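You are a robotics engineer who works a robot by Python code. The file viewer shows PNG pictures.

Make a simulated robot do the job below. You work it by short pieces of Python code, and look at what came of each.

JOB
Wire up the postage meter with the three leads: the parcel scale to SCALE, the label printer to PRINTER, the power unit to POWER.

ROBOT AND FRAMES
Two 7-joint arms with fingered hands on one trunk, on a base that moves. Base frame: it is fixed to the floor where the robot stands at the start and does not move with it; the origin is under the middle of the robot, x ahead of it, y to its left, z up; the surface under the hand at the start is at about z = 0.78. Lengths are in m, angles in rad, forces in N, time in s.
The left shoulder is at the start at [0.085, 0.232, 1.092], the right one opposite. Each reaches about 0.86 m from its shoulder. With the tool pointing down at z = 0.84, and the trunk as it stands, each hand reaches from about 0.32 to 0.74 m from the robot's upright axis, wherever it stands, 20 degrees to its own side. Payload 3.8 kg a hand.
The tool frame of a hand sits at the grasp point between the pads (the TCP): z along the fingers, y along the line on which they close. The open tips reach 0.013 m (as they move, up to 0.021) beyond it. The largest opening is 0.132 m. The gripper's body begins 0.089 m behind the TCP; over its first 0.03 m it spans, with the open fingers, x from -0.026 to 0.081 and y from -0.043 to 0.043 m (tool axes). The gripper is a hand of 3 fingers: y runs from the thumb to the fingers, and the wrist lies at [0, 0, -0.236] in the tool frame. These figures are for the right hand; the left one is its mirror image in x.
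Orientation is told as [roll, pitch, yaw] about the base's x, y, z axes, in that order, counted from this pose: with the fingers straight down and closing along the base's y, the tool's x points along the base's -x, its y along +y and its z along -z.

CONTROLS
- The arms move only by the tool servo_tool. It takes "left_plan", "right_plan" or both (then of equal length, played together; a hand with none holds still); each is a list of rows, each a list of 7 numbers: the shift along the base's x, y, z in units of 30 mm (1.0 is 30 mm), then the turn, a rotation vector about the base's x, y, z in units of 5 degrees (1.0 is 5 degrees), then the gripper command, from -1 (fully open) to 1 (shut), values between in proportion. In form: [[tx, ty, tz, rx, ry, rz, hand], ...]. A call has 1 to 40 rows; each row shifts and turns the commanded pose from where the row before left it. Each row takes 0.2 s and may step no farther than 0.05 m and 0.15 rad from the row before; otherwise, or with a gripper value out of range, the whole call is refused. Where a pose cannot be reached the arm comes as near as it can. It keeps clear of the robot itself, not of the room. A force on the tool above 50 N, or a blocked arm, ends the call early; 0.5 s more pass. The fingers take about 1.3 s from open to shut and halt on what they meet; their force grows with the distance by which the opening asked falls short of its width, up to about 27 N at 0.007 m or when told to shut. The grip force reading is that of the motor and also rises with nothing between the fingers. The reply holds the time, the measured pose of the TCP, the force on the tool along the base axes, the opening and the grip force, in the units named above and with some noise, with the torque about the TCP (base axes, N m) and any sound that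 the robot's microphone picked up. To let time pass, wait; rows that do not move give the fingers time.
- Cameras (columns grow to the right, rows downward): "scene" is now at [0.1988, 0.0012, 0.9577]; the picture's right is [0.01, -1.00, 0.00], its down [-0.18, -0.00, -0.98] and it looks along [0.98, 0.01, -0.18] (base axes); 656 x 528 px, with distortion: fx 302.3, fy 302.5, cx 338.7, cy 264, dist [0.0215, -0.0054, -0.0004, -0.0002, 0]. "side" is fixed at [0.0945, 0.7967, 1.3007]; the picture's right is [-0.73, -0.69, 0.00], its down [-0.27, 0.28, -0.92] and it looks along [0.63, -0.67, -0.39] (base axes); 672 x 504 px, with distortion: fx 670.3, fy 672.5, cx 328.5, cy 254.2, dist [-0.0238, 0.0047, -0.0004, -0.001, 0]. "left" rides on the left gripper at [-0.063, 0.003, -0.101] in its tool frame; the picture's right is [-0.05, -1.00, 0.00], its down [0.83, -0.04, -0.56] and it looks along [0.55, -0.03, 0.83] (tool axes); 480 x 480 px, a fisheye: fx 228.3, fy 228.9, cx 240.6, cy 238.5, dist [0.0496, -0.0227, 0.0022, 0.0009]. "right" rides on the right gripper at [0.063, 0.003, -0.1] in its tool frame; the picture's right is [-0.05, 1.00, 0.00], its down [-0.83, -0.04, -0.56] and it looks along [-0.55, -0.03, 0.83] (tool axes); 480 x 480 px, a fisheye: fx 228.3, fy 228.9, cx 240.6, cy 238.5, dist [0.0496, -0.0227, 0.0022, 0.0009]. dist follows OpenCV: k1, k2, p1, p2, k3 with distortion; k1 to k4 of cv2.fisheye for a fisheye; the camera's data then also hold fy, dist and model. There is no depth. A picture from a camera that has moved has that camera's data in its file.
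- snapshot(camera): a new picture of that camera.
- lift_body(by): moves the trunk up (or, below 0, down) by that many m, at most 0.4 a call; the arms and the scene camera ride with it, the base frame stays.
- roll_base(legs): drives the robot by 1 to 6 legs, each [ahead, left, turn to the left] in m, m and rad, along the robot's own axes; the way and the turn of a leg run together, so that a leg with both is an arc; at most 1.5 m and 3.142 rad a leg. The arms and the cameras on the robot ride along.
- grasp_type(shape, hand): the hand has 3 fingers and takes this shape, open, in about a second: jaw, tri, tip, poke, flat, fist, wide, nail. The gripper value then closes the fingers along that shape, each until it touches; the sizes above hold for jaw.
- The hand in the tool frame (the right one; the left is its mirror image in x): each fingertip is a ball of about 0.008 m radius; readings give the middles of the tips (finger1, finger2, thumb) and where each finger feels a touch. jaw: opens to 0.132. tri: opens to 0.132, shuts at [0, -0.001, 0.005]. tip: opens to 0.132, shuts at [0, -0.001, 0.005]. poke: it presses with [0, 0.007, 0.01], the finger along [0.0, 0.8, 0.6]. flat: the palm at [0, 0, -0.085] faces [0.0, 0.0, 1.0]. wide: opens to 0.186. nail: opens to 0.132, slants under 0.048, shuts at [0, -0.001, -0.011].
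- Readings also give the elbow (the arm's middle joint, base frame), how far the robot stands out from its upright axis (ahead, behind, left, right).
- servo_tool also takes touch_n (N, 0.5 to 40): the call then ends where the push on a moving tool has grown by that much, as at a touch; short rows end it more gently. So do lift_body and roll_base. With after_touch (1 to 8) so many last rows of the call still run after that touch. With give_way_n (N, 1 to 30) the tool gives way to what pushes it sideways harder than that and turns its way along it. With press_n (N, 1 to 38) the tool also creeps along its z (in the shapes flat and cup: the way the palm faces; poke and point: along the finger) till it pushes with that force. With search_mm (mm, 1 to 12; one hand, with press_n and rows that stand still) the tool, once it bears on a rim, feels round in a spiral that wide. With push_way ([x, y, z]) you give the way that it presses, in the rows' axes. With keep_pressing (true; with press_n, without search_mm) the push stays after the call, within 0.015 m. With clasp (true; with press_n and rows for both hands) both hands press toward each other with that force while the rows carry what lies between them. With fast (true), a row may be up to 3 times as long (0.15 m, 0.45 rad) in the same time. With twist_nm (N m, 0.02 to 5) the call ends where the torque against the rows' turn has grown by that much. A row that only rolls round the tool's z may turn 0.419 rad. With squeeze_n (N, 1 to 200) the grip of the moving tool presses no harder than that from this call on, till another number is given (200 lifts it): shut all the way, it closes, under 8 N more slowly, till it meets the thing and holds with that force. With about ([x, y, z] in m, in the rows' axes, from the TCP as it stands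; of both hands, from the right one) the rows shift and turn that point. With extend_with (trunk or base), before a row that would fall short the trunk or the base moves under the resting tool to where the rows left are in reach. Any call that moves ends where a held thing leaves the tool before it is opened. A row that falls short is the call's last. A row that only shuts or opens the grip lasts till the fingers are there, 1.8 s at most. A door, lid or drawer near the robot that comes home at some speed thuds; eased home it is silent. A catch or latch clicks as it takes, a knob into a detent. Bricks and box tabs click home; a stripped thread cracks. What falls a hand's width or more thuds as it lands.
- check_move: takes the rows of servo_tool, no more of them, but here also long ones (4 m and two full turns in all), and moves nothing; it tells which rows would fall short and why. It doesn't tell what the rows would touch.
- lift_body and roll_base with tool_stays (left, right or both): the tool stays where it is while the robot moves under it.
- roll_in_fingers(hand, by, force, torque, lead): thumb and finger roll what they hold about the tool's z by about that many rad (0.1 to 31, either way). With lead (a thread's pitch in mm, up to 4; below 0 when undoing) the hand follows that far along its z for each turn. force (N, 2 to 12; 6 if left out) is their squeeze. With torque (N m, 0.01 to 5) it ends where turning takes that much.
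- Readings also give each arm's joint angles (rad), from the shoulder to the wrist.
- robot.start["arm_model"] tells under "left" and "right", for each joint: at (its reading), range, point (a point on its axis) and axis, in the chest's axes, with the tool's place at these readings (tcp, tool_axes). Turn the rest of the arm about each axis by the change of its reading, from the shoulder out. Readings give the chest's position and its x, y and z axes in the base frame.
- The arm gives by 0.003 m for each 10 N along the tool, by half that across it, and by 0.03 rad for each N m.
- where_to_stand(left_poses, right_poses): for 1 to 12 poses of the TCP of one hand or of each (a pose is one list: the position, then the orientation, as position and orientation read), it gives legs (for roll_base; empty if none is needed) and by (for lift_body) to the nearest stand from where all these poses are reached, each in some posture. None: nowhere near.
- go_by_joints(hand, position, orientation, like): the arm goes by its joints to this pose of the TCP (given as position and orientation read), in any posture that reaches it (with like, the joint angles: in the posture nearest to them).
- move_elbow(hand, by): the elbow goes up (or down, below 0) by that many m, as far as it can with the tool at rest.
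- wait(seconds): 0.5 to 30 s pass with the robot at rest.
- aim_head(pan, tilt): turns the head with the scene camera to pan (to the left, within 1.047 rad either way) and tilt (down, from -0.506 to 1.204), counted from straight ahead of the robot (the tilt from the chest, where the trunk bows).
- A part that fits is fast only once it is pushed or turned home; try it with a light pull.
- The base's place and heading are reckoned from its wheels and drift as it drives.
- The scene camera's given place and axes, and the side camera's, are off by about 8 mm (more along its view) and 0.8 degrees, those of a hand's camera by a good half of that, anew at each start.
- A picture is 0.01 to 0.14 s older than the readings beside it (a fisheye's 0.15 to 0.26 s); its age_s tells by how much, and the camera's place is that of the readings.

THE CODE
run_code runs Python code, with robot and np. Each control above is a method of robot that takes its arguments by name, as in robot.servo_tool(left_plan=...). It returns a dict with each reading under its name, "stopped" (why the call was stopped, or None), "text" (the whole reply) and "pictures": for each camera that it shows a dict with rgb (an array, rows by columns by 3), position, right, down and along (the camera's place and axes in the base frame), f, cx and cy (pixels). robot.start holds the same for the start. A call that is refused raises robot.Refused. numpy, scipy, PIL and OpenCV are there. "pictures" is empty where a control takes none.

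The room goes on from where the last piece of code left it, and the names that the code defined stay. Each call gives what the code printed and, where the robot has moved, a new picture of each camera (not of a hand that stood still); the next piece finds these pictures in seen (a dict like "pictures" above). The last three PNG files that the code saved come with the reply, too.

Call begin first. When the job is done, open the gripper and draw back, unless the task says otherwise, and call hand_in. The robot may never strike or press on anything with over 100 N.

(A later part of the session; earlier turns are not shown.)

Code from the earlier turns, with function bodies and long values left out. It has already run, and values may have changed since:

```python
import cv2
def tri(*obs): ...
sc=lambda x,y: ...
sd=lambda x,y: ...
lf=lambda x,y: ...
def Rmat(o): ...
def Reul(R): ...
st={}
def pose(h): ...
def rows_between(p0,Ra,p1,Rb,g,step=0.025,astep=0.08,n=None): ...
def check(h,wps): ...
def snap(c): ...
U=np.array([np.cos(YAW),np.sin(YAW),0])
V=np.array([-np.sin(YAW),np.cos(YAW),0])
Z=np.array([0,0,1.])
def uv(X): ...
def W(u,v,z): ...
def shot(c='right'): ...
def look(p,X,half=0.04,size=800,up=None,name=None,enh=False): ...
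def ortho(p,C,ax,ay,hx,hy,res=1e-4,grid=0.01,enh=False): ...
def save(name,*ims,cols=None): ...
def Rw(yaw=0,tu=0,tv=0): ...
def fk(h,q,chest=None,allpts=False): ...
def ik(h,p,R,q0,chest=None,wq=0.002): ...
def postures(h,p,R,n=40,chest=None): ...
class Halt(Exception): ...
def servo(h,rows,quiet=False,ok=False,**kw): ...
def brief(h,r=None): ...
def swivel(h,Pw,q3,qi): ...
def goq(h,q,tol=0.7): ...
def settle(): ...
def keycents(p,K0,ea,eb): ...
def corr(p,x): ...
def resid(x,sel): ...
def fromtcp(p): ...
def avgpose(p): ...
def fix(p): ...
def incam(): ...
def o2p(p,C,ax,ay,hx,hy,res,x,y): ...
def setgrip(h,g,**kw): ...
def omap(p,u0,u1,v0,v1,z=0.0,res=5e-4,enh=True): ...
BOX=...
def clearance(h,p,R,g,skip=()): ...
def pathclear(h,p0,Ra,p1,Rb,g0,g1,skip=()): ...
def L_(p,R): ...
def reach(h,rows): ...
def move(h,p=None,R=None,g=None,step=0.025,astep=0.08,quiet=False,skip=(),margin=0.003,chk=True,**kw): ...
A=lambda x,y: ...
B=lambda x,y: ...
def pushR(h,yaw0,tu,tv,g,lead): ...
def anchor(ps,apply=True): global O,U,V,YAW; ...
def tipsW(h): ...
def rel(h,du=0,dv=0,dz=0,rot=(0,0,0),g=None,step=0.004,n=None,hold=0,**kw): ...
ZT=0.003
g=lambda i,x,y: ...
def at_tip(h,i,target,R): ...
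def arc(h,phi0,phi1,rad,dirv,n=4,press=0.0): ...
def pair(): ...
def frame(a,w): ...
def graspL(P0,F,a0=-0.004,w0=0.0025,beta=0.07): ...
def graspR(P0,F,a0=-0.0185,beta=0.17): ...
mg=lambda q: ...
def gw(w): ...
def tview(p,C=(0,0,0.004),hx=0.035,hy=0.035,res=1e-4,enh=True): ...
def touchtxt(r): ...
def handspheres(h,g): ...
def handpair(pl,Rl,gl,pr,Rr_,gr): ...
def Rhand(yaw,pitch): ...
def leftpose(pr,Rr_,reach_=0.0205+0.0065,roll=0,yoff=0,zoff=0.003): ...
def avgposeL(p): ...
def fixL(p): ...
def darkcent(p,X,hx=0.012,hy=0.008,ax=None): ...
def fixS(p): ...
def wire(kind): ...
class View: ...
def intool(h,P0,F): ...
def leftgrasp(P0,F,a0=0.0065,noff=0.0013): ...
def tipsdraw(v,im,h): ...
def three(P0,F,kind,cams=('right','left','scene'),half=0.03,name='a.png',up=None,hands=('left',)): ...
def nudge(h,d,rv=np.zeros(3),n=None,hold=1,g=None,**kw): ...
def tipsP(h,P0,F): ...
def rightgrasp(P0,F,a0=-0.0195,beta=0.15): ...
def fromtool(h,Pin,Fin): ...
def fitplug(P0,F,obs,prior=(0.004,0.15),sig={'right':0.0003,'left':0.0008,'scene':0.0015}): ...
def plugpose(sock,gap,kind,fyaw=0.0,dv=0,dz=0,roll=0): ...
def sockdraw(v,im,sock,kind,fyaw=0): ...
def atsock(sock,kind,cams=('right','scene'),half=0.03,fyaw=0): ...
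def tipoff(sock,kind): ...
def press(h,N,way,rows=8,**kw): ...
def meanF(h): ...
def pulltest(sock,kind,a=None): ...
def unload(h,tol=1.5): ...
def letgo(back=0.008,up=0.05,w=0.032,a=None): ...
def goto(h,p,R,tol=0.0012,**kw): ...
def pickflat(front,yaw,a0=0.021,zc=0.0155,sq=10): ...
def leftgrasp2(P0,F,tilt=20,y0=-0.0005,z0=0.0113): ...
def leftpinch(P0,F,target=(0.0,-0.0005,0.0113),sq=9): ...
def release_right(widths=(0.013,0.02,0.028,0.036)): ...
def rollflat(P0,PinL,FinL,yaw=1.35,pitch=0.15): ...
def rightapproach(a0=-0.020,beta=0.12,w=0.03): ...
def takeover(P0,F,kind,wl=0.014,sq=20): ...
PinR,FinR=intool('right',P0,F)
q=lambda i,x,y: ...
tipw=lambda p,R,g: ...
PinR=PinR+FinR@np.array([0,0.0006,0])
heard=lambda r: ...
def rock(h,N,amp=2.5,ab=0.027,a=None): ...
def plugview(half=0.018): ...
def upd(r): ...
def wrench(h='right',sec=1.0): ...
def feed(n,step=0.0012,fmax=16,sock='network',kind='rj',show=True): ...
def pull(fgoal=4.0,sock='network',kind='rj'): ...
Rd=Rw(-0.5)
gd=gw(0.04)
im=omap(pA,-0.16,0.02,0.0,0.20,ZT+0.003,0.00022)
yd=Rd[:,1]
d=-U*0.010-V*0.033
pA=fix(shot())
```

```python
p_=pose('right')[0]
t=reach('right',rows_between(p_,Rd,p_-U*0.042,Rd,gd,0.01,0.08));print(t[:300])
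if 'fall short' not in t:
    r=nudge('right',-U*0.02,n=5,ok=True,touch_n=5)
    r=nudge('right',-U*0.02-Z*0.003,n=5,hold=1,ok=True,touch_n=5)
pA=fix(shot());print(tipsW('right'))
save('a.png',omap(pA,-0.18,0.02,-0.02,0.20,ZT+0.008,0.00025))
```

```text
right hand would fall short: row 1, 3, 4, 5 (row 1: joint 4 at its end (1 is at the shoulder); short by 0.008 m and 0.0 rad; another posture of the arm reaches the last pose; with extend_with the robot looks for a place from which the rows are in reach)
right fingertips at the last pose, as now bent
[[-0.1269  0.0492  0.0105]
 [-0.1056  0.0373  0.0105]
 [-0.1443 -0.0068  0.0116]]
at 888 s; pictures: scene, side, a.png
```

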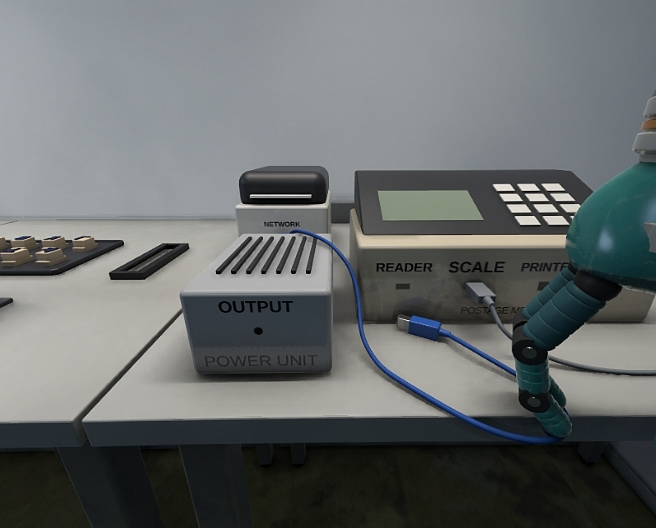

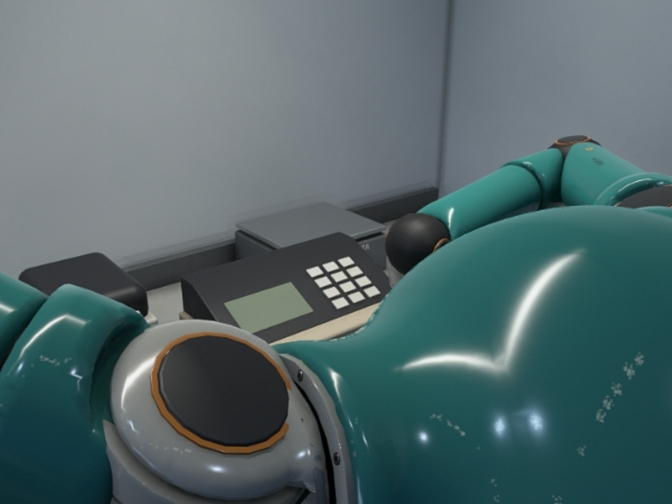

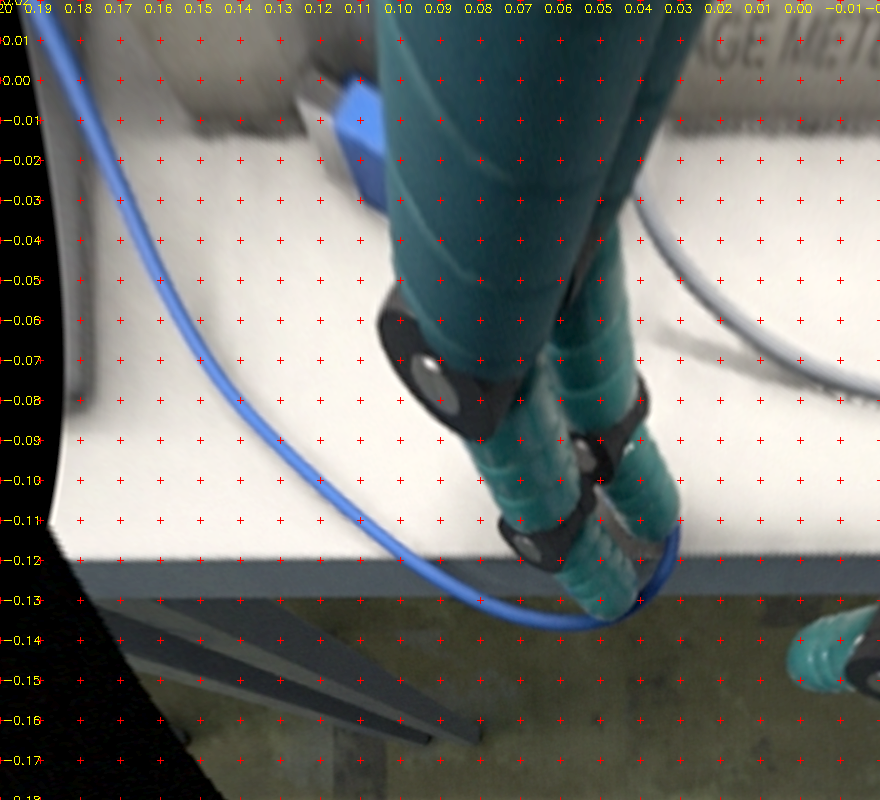

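```python
p_,R_=pose('right');tip=np.array(st['right_fingertips'][1]);X=p_+R_@tip
def tippose(X,R): return X-R@tip,R
p1,R1=tippose(X-U*0.02-Z*0.0005,Rw(-0.5,0,0.11));p2,R2=tippose(X-U*0.042-Z*0.003,Rw(-0.5,0,0.22))
rows=rows_between(p_,R_,p1,R1,gd,0.005,0.03)+rows_between(p1,R1,p2,R2,gd,0.005,0.03)
t=reach('right',rows);print(t[:300])
if 'fall short' not in t:
    r=servo('right',rows+[[0,0,0,0,0,0,gd]],touch_n=5,ok=True)
pA=fix(shot());print(tipsW('right'))
save('a.png',omap(pA,-0.18,0.02,-0.02,0.20,ZT+0.008,0.00025))
```

```text
every row is in reach
right fingertips at the last pose, as now bent (base frame): [[0.462, 0.277, 0.792], [0.481, 0.263, 0.787], [0.438, 0.224, 0.796]]
right uvz [-0.1716  0.0201  0.0183] ori [-0.108   0.191  -0.5076] Fuvz [ 0.0239  0.5093 -0.3   ] w 0.04 gf 0.1 t 890.5
[[-0.17    0.0506  0.0127]
 [-0.1491  0.0388  0.008 ]
 [-0.1863 -0.0056  0.0174]]
at 891 s; pictures: scene, right, side, a.png
```

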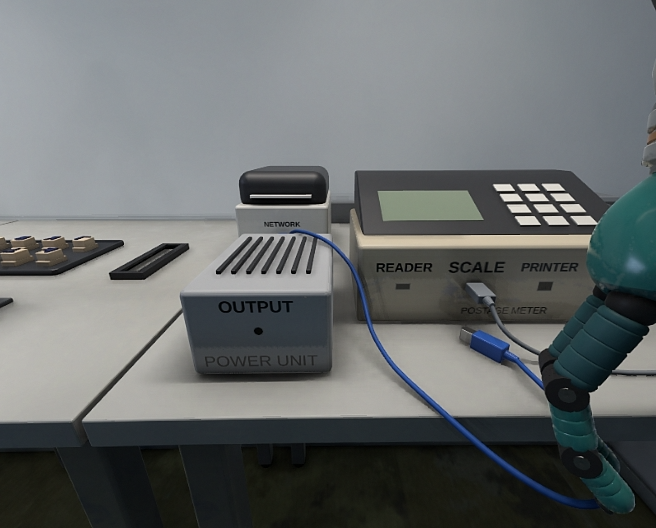

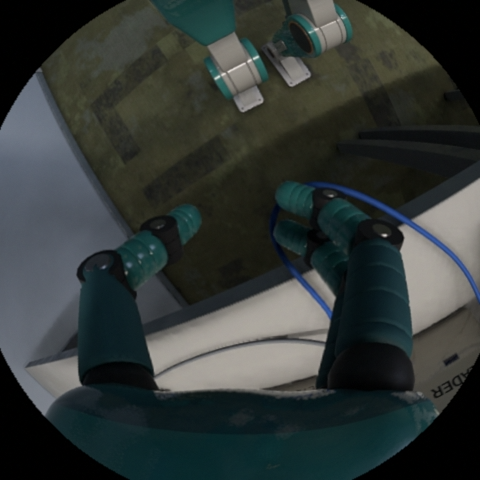

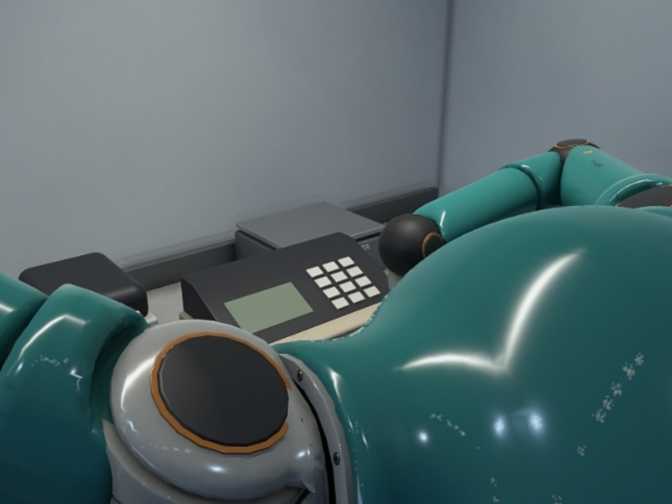

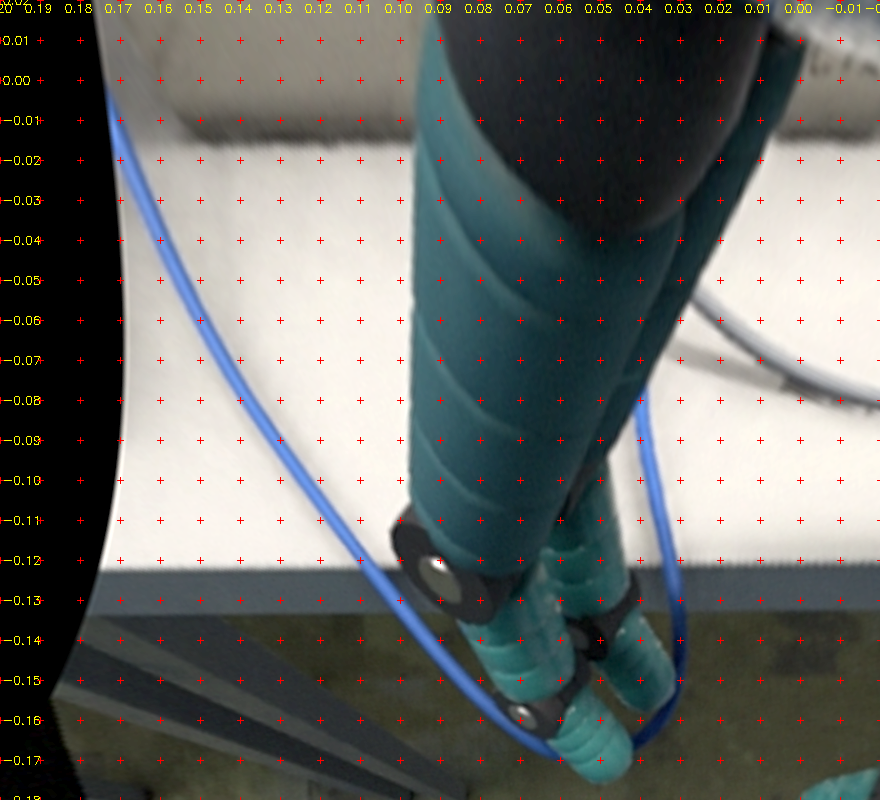

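```python
p_,R_=pose('right')
r=nudge('right',V*0.025+U*0.004,n=6,hold=1,ok=True,touch_n=5)
p_,R_=pose('right')
r=move('right',p_+Z*0.04+U*0.01,R_,step=0.01,quiet=True)
r=move('right',W(-0.07,0.085,0.11),Rw(0.3),g=gw(0.06));settle()
pA=fix(shot())
save('a.png',omap(pA,-0.18,0.02,-0.02,0.20,ZT+0.012,0.00025))
```

```text
right uvz [-0.1665  0.0436  0.0173] ori [-0.11    0.188  -0.5076] Fuvz [-0.0239 -0.5093  0.    ] w 0.04 gf 0.1 t 892.1
right uvz [-0.0691  0.0867  0.1122] ori [-0.002   0.005   0.2954] Fuvz [-0.1828 -0.1288  0.2   ] w 0.0593 gf 0.0 t 896.1
at 897 s; pictures: scene, right, side, a.png
```

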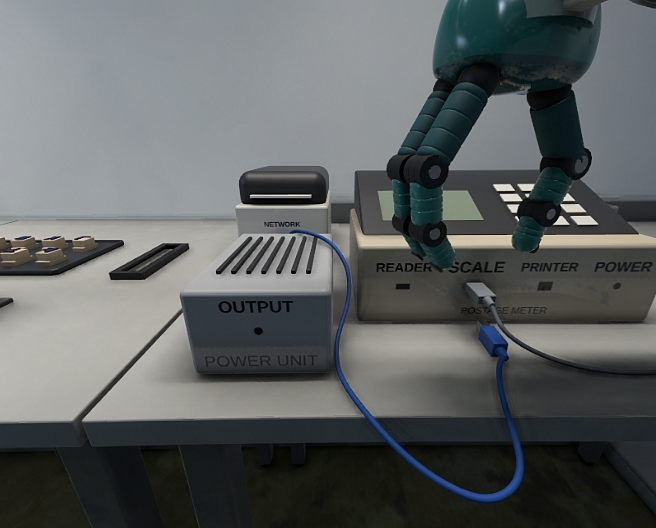

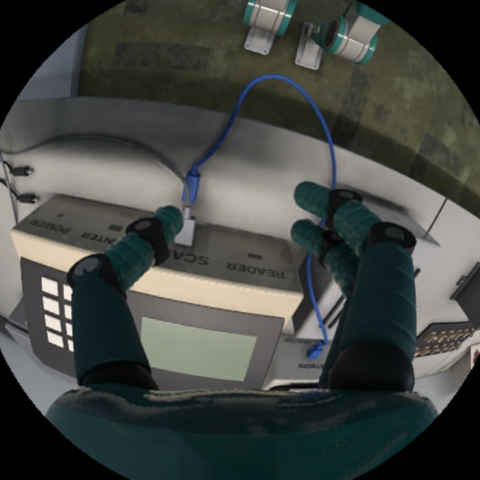

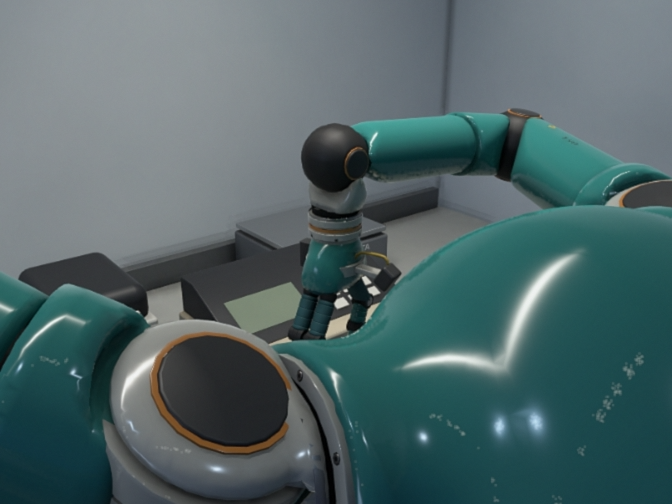

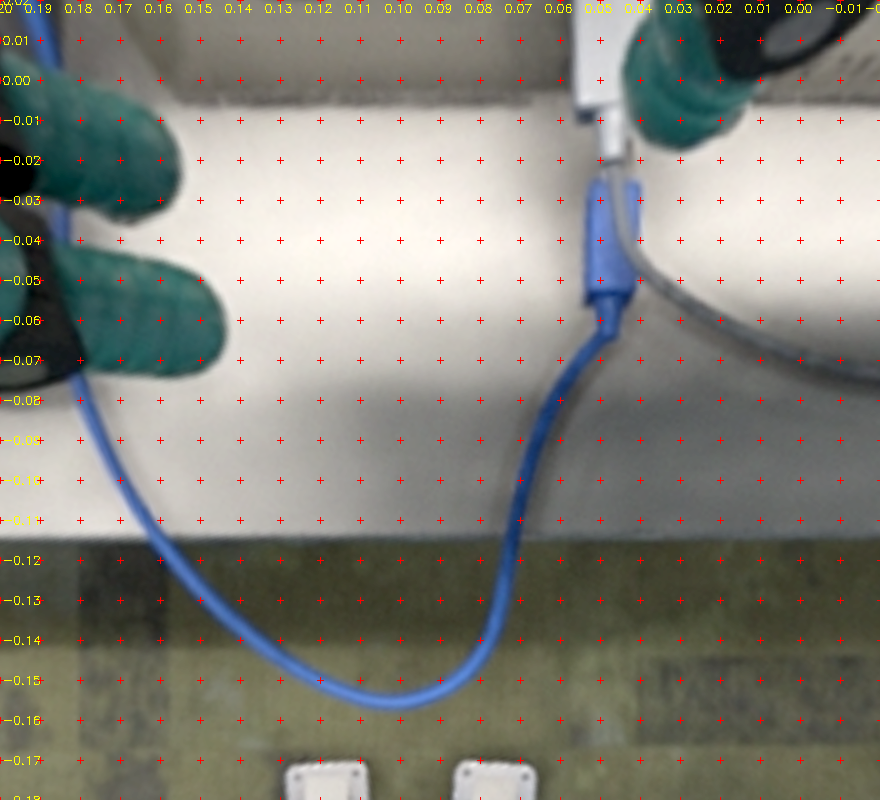

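```python
Rd=Rw(0.0);gd=gw(0.036)
r=move('right',W(-0.072,0.062,0.06),Rd,g=gd,step=0.012,quiet=True);settle()
th=tipsW('right')[2];print(th)
p_=pose('right')[0]+U*(-0.0695-th[0])+V*(0.0345-th[1])
r=goto('right',p_-Z*(uv(p_)[2]-0.032),Rd,step=0.006)
pA=fix(shot());print(tipsW('right'))
im=omap(pA,-0.12,0.0,-0.02,0.14,ZT+0.009,0.00018)
for t in tipsW('right'): cv2.circle(im,(int((0.14-t[1])/0.00018),int((0.0-t[0])/0.00018)),44,(255,255,0),1)
save('a.png',im)
```

```text
[-0.0715  0.0342  0.0547]
right uvz [-0.0704  0.0606  0.0314] ori [ 0.      0.006  -0.0056] Fuvz [ 0.03   -0.1977 -0.8   ] w 0.0356 gf 0.1 t 901.0 | left_mean force: [0.47, 0.0, 0.08] | right_mean force: [0.09, -0.07, -0.19]
[[-0.082   0.0869  0.0252]
 [-0.0591  0.0866  0.026 ]
 [-0.0705  0.0334  0.0277]]
at 901 s; pictures: scene, right, side, a.png
```

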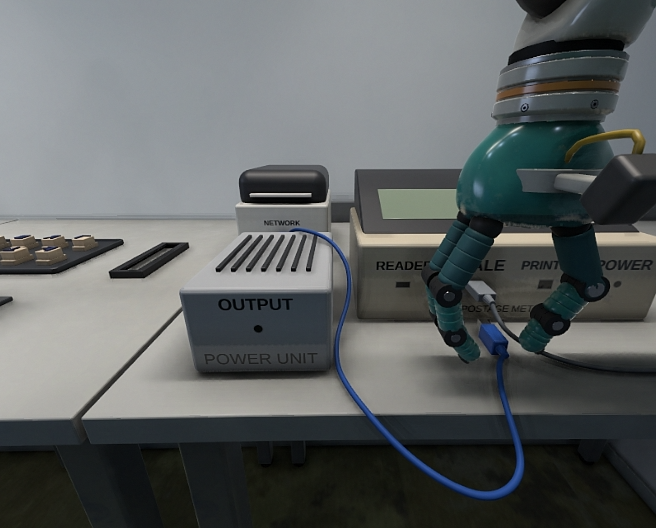

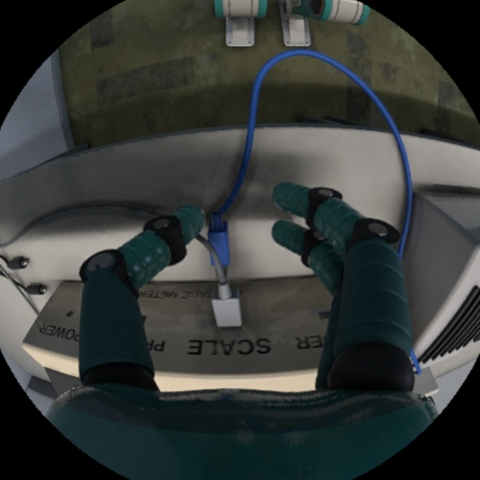

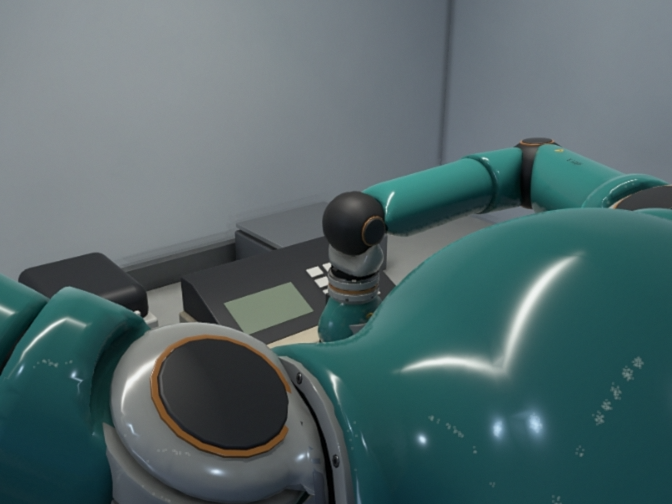

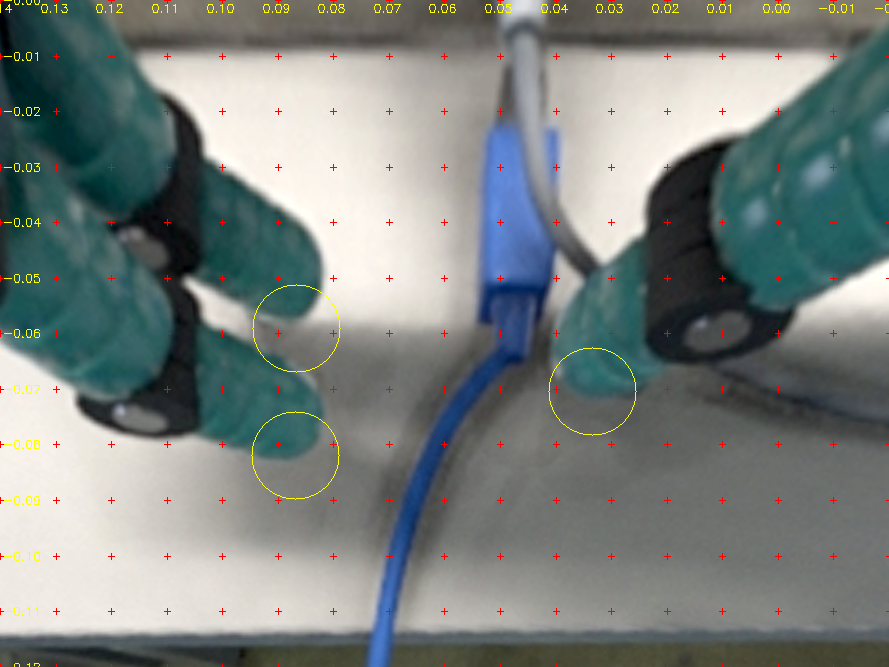

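```python
r=nudge('right',-Z*0.015+U*0.003,n=5,touch_n=2.5,ok=True)
r=nudge('right',U*0.009+V*0.002,n=3,touch_n=3,ok=True)
r=nudge('right',V*0.025+U*0.003,n=6,touch_n=4,ok=True,hold=1)
pA=fix(shot());print(tipsW('right'))
im=omap(pA,-0.12,0.0,0.0,0.16,ZT+0.012,0.00018)
save('a.png',im)
```

```text
right uvz [-0.0677  0.0622  0.0153] ori [ 0.      0.006  -0.0056] Fuvz [ 0.9408 -0.8688  1.6   ] w 0.0356 gf 0.1 t 902.4
right uvz [-0.0602  0.0633  0.0155] ori [ 0.003   0.007  -0.0076] Fuvz [-0.1168 -1.2314  0.5   ] w 0.0356 gf 0.1 t 903.4
right uvz [-0.0558  0.0862  0.0178] ori [ 0.003   0.007  -0.0076] Fuvz [ 0.1438 -0.2816 -0.5   ] w 0.0357 gf 0.0 t 905.0
[[-0.0673  0.1125  0.0117]
 [-0.0444  0.1121  0.0125]
 [-0.0559  0.059   0.014 ]]
at 905 s; pictures: scene, right, side, a.png
```

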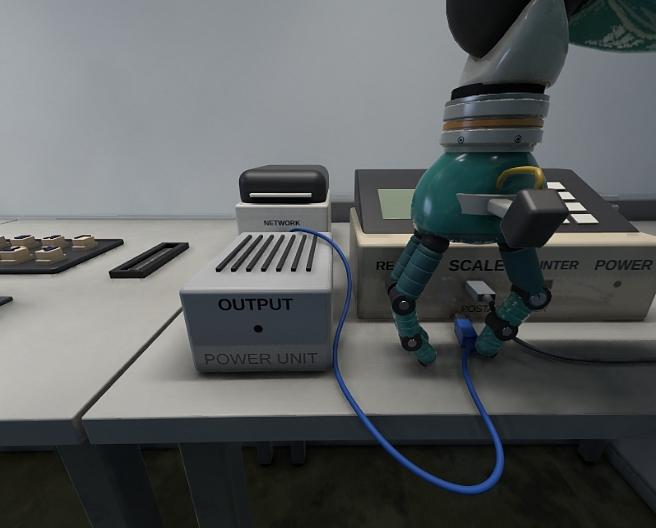

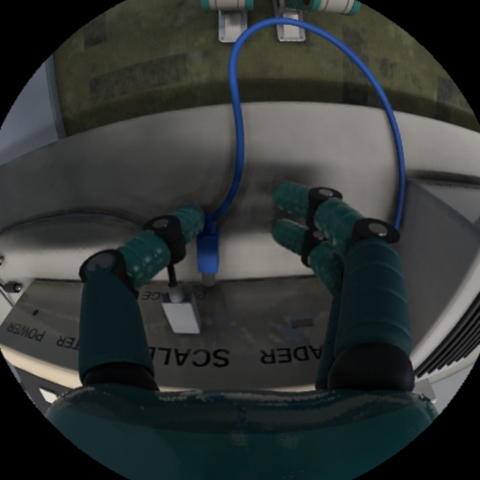

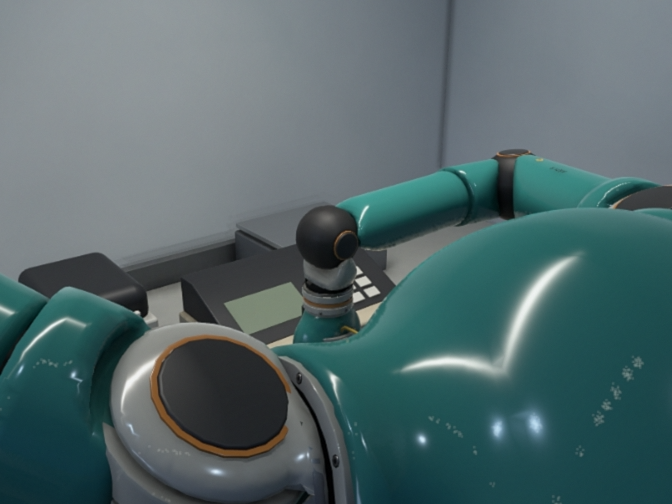

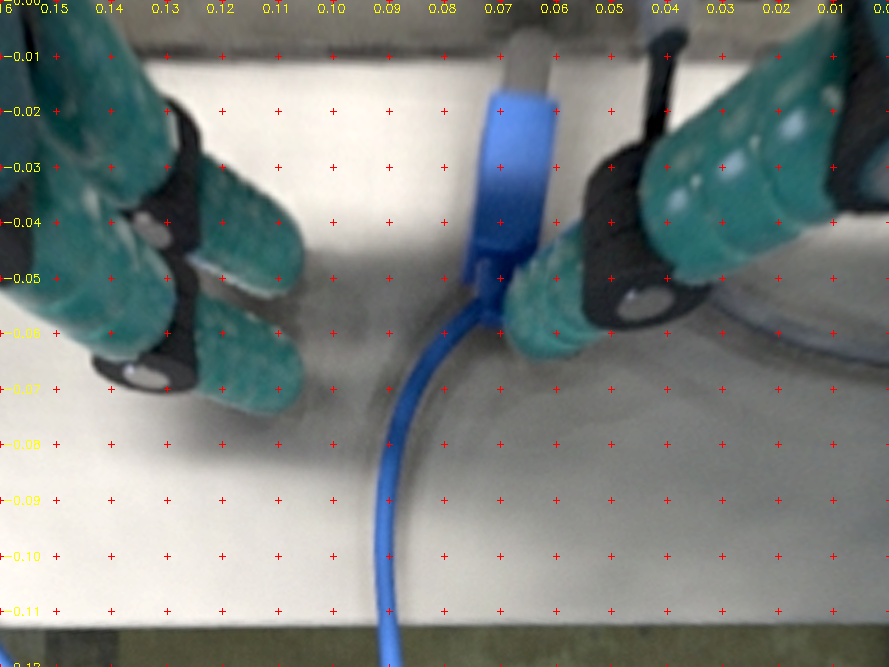

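```python
rows=rows_between(*pose('right'),pose('right')[0]+V*0.026-Z*0.001,pose('right')[1],gw(0.028),0.004,0.05)
r=servo('right',rows+[[0,0,0,0,0,0,gw(0.028)]]*2,touch_n=4,ok=True)
r=nudge('right',-V*0.006+Z*0.003,n=2,quiet=True)
r=nudge('right',Z*0.03+U*0.008,n=4,hold=3)
pA=fix(shot());print(tipsW('right'))
save('a.png',omap(pA,-0.09,0.01,0.05,0.15,ZT+0.015,0.00011))
```

```text
right uvz [-0.053   0.1142  0.0166] ori [ 0.002   0.004  -0.0066] Fuvz [-0.3505 -0.3566  0.2   ] w 0.0275 gf 0.1 t 907.0 | left_mean force: [-0.19, 0.02, 0.39] | right_mean force: [-0.37, -0.23, 0.17]
right uvz [-0.0465  0.1088  0.0505] ori [ 0.002   0.008  -0.0046] Fuvz [0.746  0.4165 1.3   ] w 0.0275 gf 0.0 t 909.3 | left_mean force: [-0.23, -0.1, -0.02] | right_mean force: [0.05, 0.15, -0.01]
[[-0.0585  0.1301  0.0462]
 [-0.0342  0.1308  0.0459]
 [-0.0466  0.0855  0.0466]]
at 909 s; pictures: scene, right, side, a.png
```

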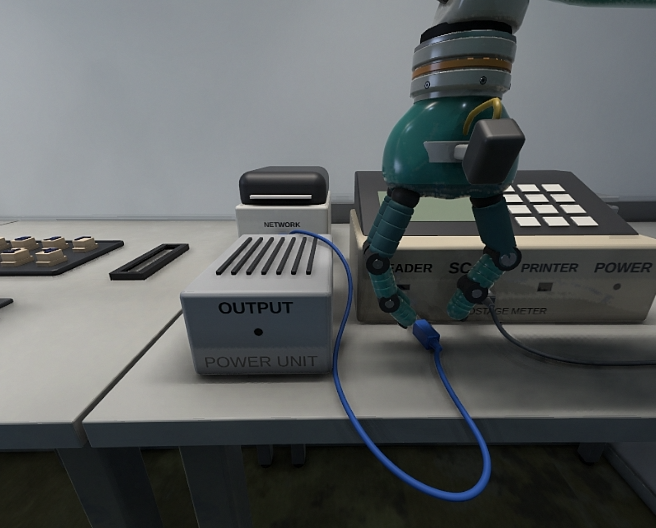

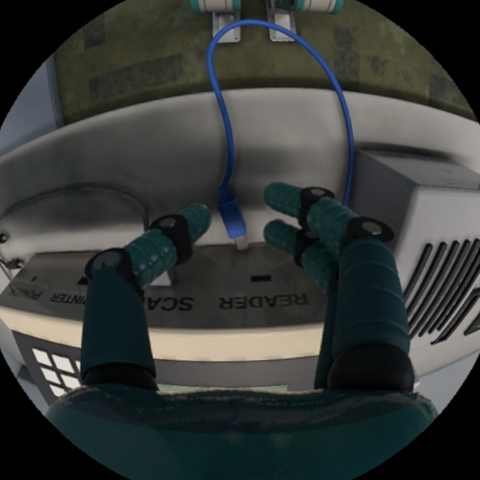

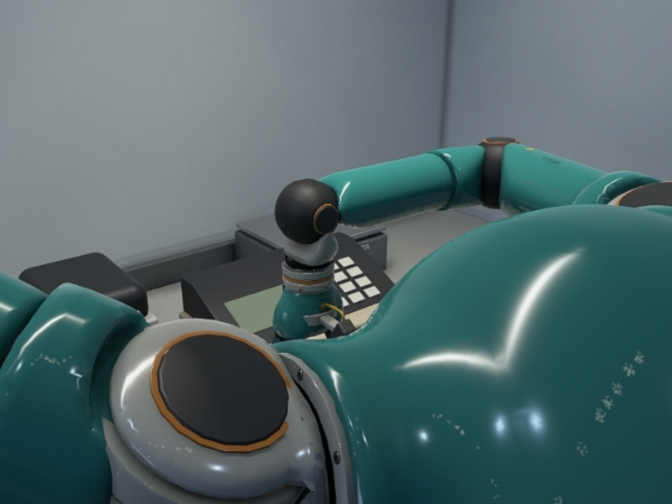

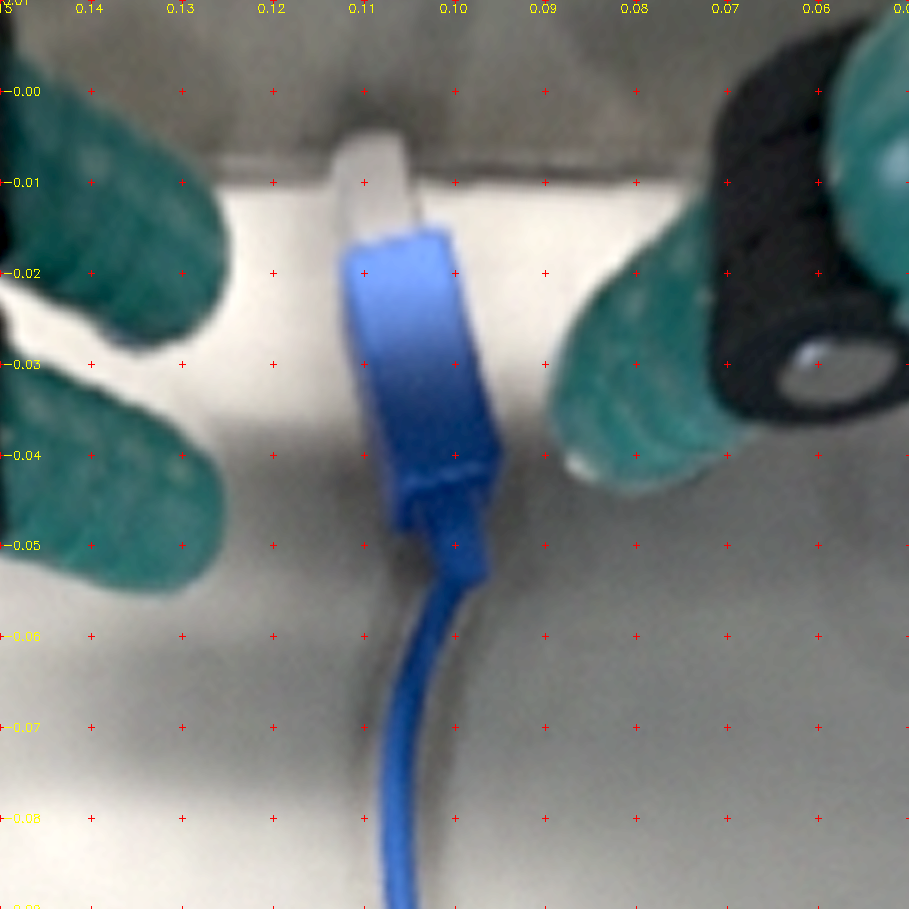

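```python
BOX['greyplug']=[-0.023,0.006,0.043,0.06,0.046]
setgrip('right',gw(0.032))
c=W(-0.0162,0.1066+0.006,0)-(U*np.cos(0.17)+V*np.sin(0.17))*0.018
print(clearance('right',c+Z*(ZT+0.0155),Rw(0.17),gw(0.032),skip=('table',)))
PinR,FinR=pickflat((-0.0162,0.1066+0.006),0.17,a0=0.018)
print(PinR,FinR.round(3))
```

```text
(np.float64(0.001399109016015719), 'greyplug', array([ 0.   , -0.041, -0.037]))
Traceback (most recent call last):
  File "code136", line 5, in <module>
    PinR,FinR=pickflat((-0.0162,0.1066+0.006),0.17,a0=0.018)
              ~~~~~~~~^^^^^^^^^^^^^^^^^^^^^^^^^^^^^^^^^^^^^^
  File "code70", line 11, in pickflat
    goto('right',c+Z*(ZT+zc),R,step=0.003,skip=('table',),touch_n=3,ok=True)
    ~~~~^^^^^^^^^^^^^^^^^^^^^^^^^^^^^^^^^^^^^^^^^^^^^^^^^^^^^^^^^^^^^^^^^^^^
  File "code70", line 3, in goto
    r=move(h,p,R,quiet=True,**kw);settle()
  File "code30", line 11, in move
    if c[0]<min(margin,c0[0]-0.0005): raise Halt('clearance %s'%(c,))
                                      ^^^^^^^^^^^^^^^^^^^^^^^^^^^^^^^
Halt: clearance (np.float64(0.001399109016015719), 'greyplug', array([ 0.   , -0.041, -0.037]), np.float64(1.0))
at 911 s; pictures: scene, right, side
```

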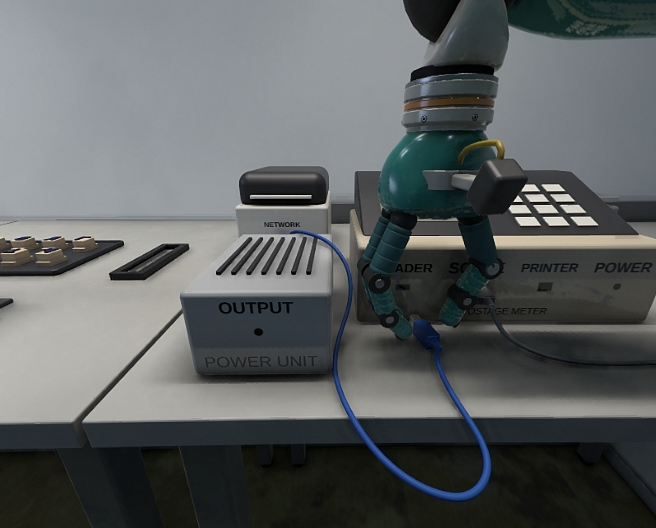

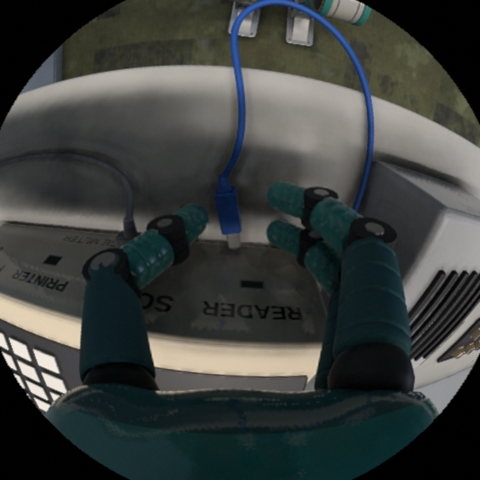

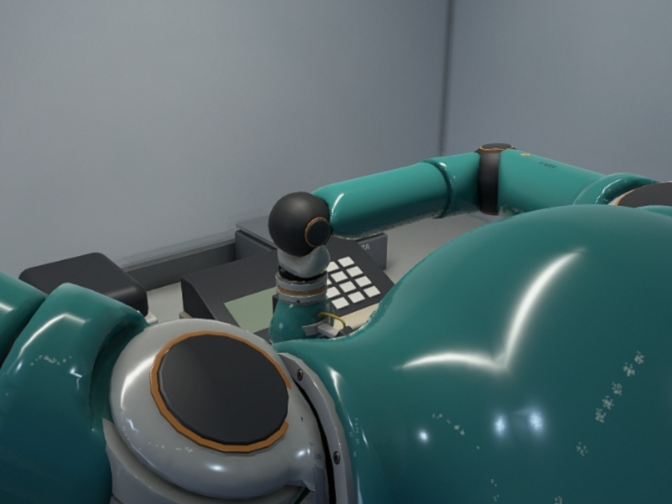

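```python
c=W(-0.0162,0.1066+0.0088,0)-(U*np.cos(0.15)+V*np.sin(0.15))*0.018
print(clearance('right',c+Z*(ZT+0.016),Rw(0.15),gw(0.032),skip=('table',)))
PinR,FinR=pickflat((-0.0162,0.1066+0.0088),0.15,a0=0.018,zc=0.016)
print(PinR,FinR.round(3))
```

```text
(np.float64(0.004117116751071079), 'greyplug', array([ 0.   , -0.041, -0.037]))
right uvz [-0.0349  0.1132  0.0207] ori [ 0.003  -0.001   0.1494] Fuvz [ 0.3206  0.5543 -0.5   ] w 0.0315 gf 0.0 t 914.1 | left_mean force: [0.06, 0.14, -0.07] | right_mean force: [0.3, -0.24, 0.08]
right uvz [-0.0348  0.1132  0.0206] ori [ 0.003  -0.001   0.1494] Fuvz [ 1.0965  0.773  -0.3   ] w 0.0091 gf 9.3 t 916.4 | left_mean force: [-0.03, 0.09, -0.04] | right_mean force: [-0.14, 0.06, -0.04] | right_touch: [[0.0101, 0.0055, 0.0045], [-0.0119, 0.0066, 0.0046], [0.0, -0.0068, 0.0043]]
[[0.0122, 0.0121, 0.0045], [-0.0125, 0.013, 0.0049], [0.0004, -0.0133, 0.0034]]
[-0.0187 -0.0006  0.0096] [[-1.    -0.001 -0.001]
 [ 0.001  0.003 -1.   ]
 [ 0.001 -1.    -0.003]]
at 918 s; pictures: scene, right, side, b.png
```

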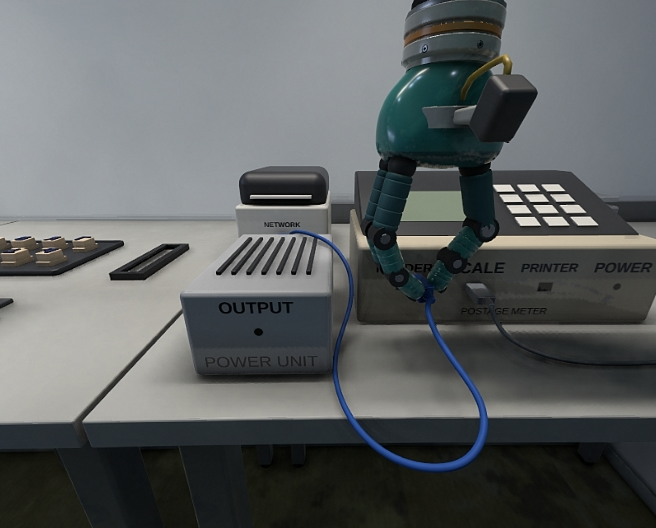

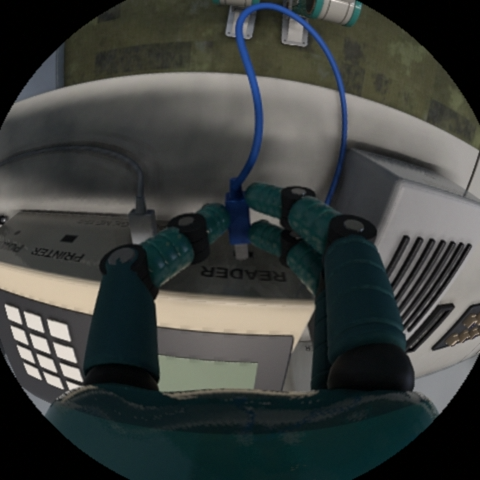

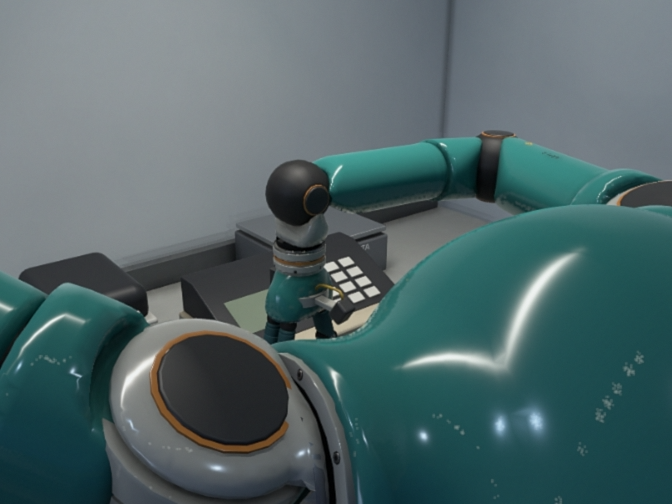

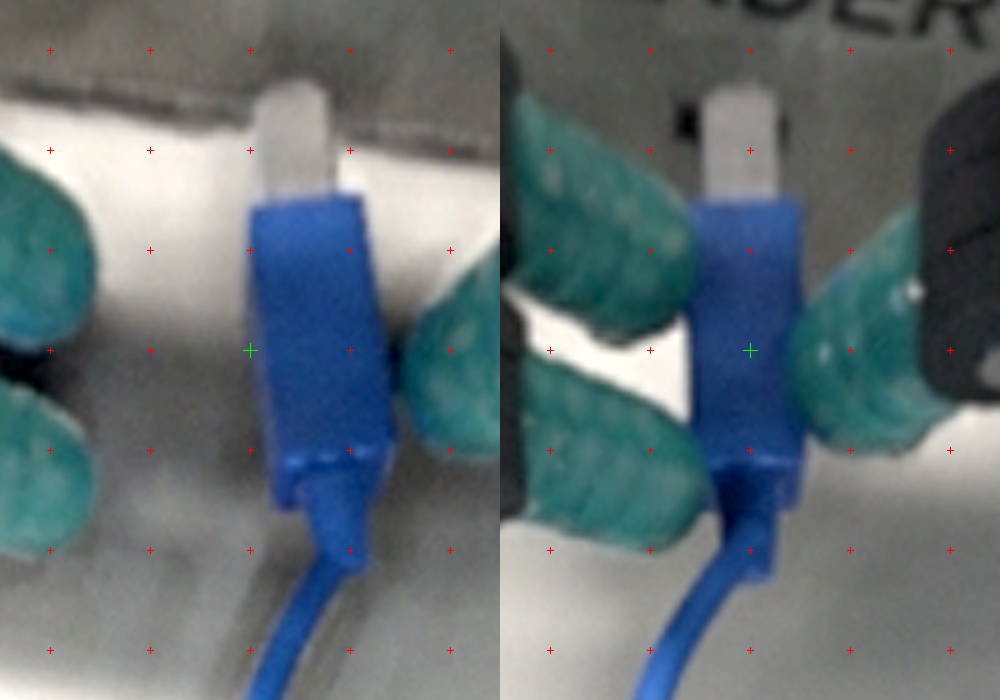

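```python
R_=Rw(0.2)
r=move('right',W(-0.05,0.115,0.04),R_,step=0.008,quiet=True)
r=goto('right',W(-0.05,0.115,0.0200),R_,step=0.003,skip=('table',),touch_n=2.5,ok=True)
r=servo('right',[[0,0,0,0,0,0,gw(0.026)]]*5,quiet=True)
pA=fix(shot())
save('a.png',omap(pA,-0.09,0.01,0.065,0.165,ZT+0.015,0.00011),tview(pA,(0,0,0),0.025,0.0455))
```

```text
right uvz [-0.051   0.114   0.0198] ori [-0.004  -0.001   0.1994] Fuvz [-0.1139  0.0839  0.    ] w 0.0092 gf 10.7 t 922.6 | left_mean force: [-0.34, -0.31, -0.3] | right_mean force: [-0.24, -0.26, -0.33] | right_touch: [[0.0101, 0.0064, 0.0053], [-0.0123, 0.0074, 0.0047], [-0.0004, -0.0065, 0.0056]]
at 925 s; pictures: scene, right, side, a.png
```

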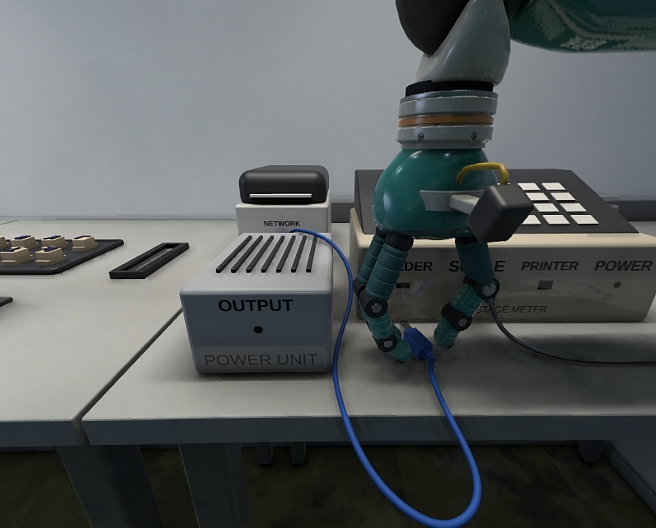

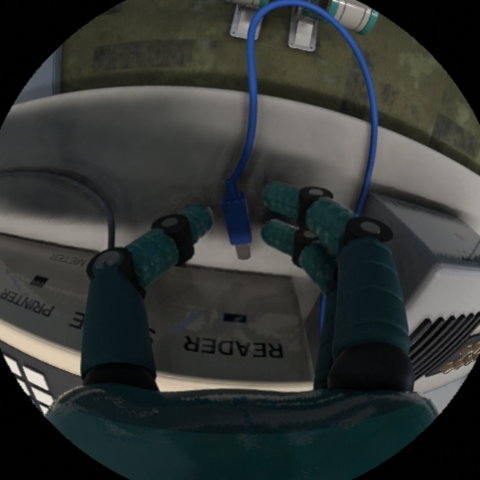

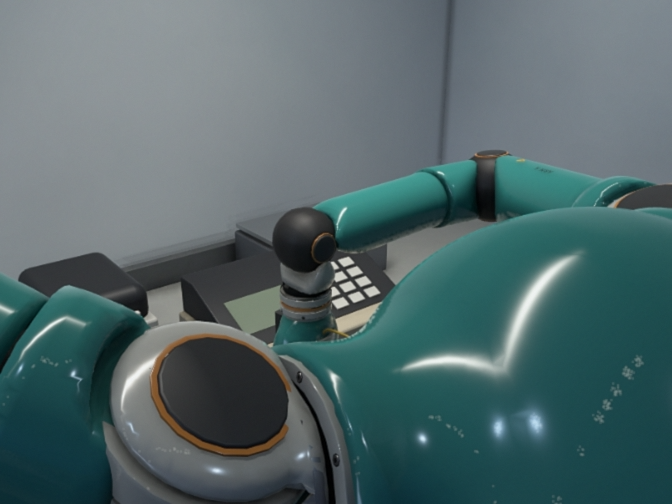

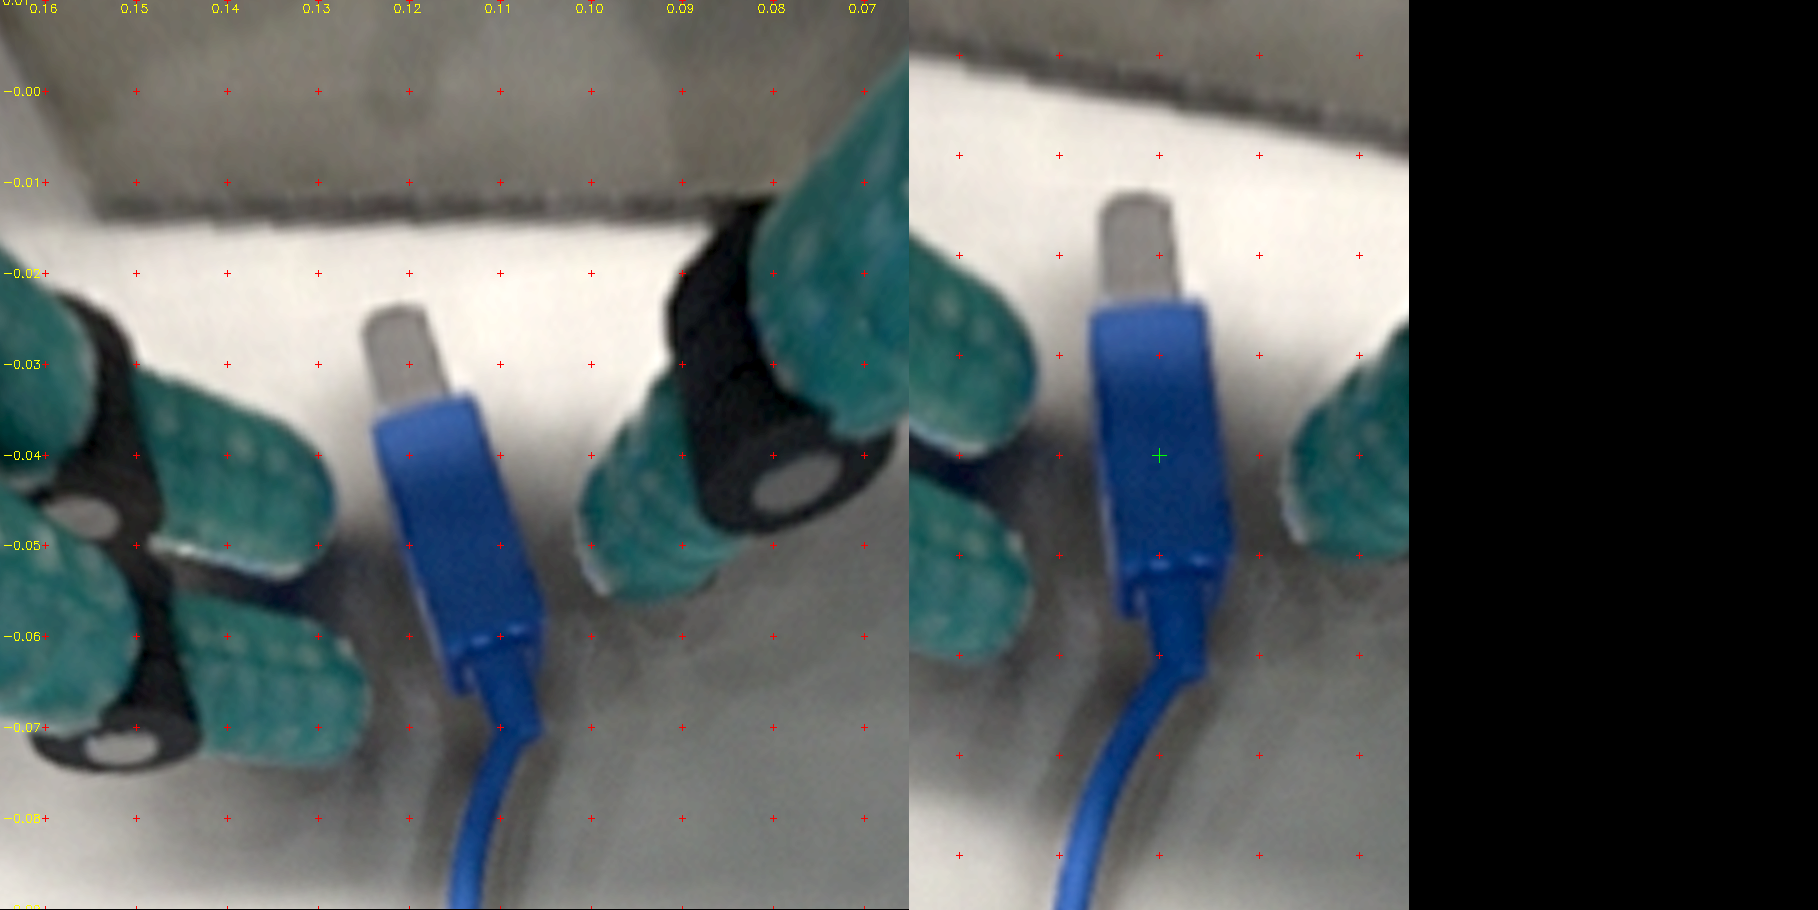

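```python
a_=U*np.cos(0.25)+V*np.sin(0.25)
r=move('right',pose('right')[0]-a_*0.003-Z*0.0015,Rw(0.25),step=0.002,skip=('table',),touch_n=3,ok=True);settle()
pa=shot()
r=setgrip('right',1.0,squeeze_n=10);r=nudge('right',[0,0,0],hold=3);print(st['right_fingertips'])
r=rel('right',dz=0.05,step=0.008,quiet=True)
save('b.png',*[tview(p,(0,0,0),0.025,0.035) for p in (pa,shot())])
PinR=np.array([-0.020,-0.001,0.0075]);FinR=np.array([[-1,0,0],[0,0,-1],[0,-1,0.]])
```

```text
right uvz [-0.0536  0.1141  0.0189] ori [ 0.     -0.001   0.2544] Fuvz [-0.2727  0.4644  0.4   ] w 0.0252 gf 0.0 t 925.4
right uvz [-0.054   0.1134  0.019 ] ori [ 0.     -0.001   0.2544] Fuvz [ 0.2427 -0.2666  1.3   ] w 0.0055 gf 6.9 t 928.2 | left_mean force: [-0.01, 0.02, 0.04] | right_mean force: [0.09, 0.12, 0.97] | right_touch: [[0.0078, 0.0041, 0.008], [-0.0114, 0.0065, 0.0047], [-0.0007, -0.007, 0.0045]]
[[0.0115, 0.0072, 0.0059], [-0.0126, 0.0127, 0.005], [-0.0007, -0.013, 0.0044]]
at 930 s; pictures: scene, right, side, b.png
```

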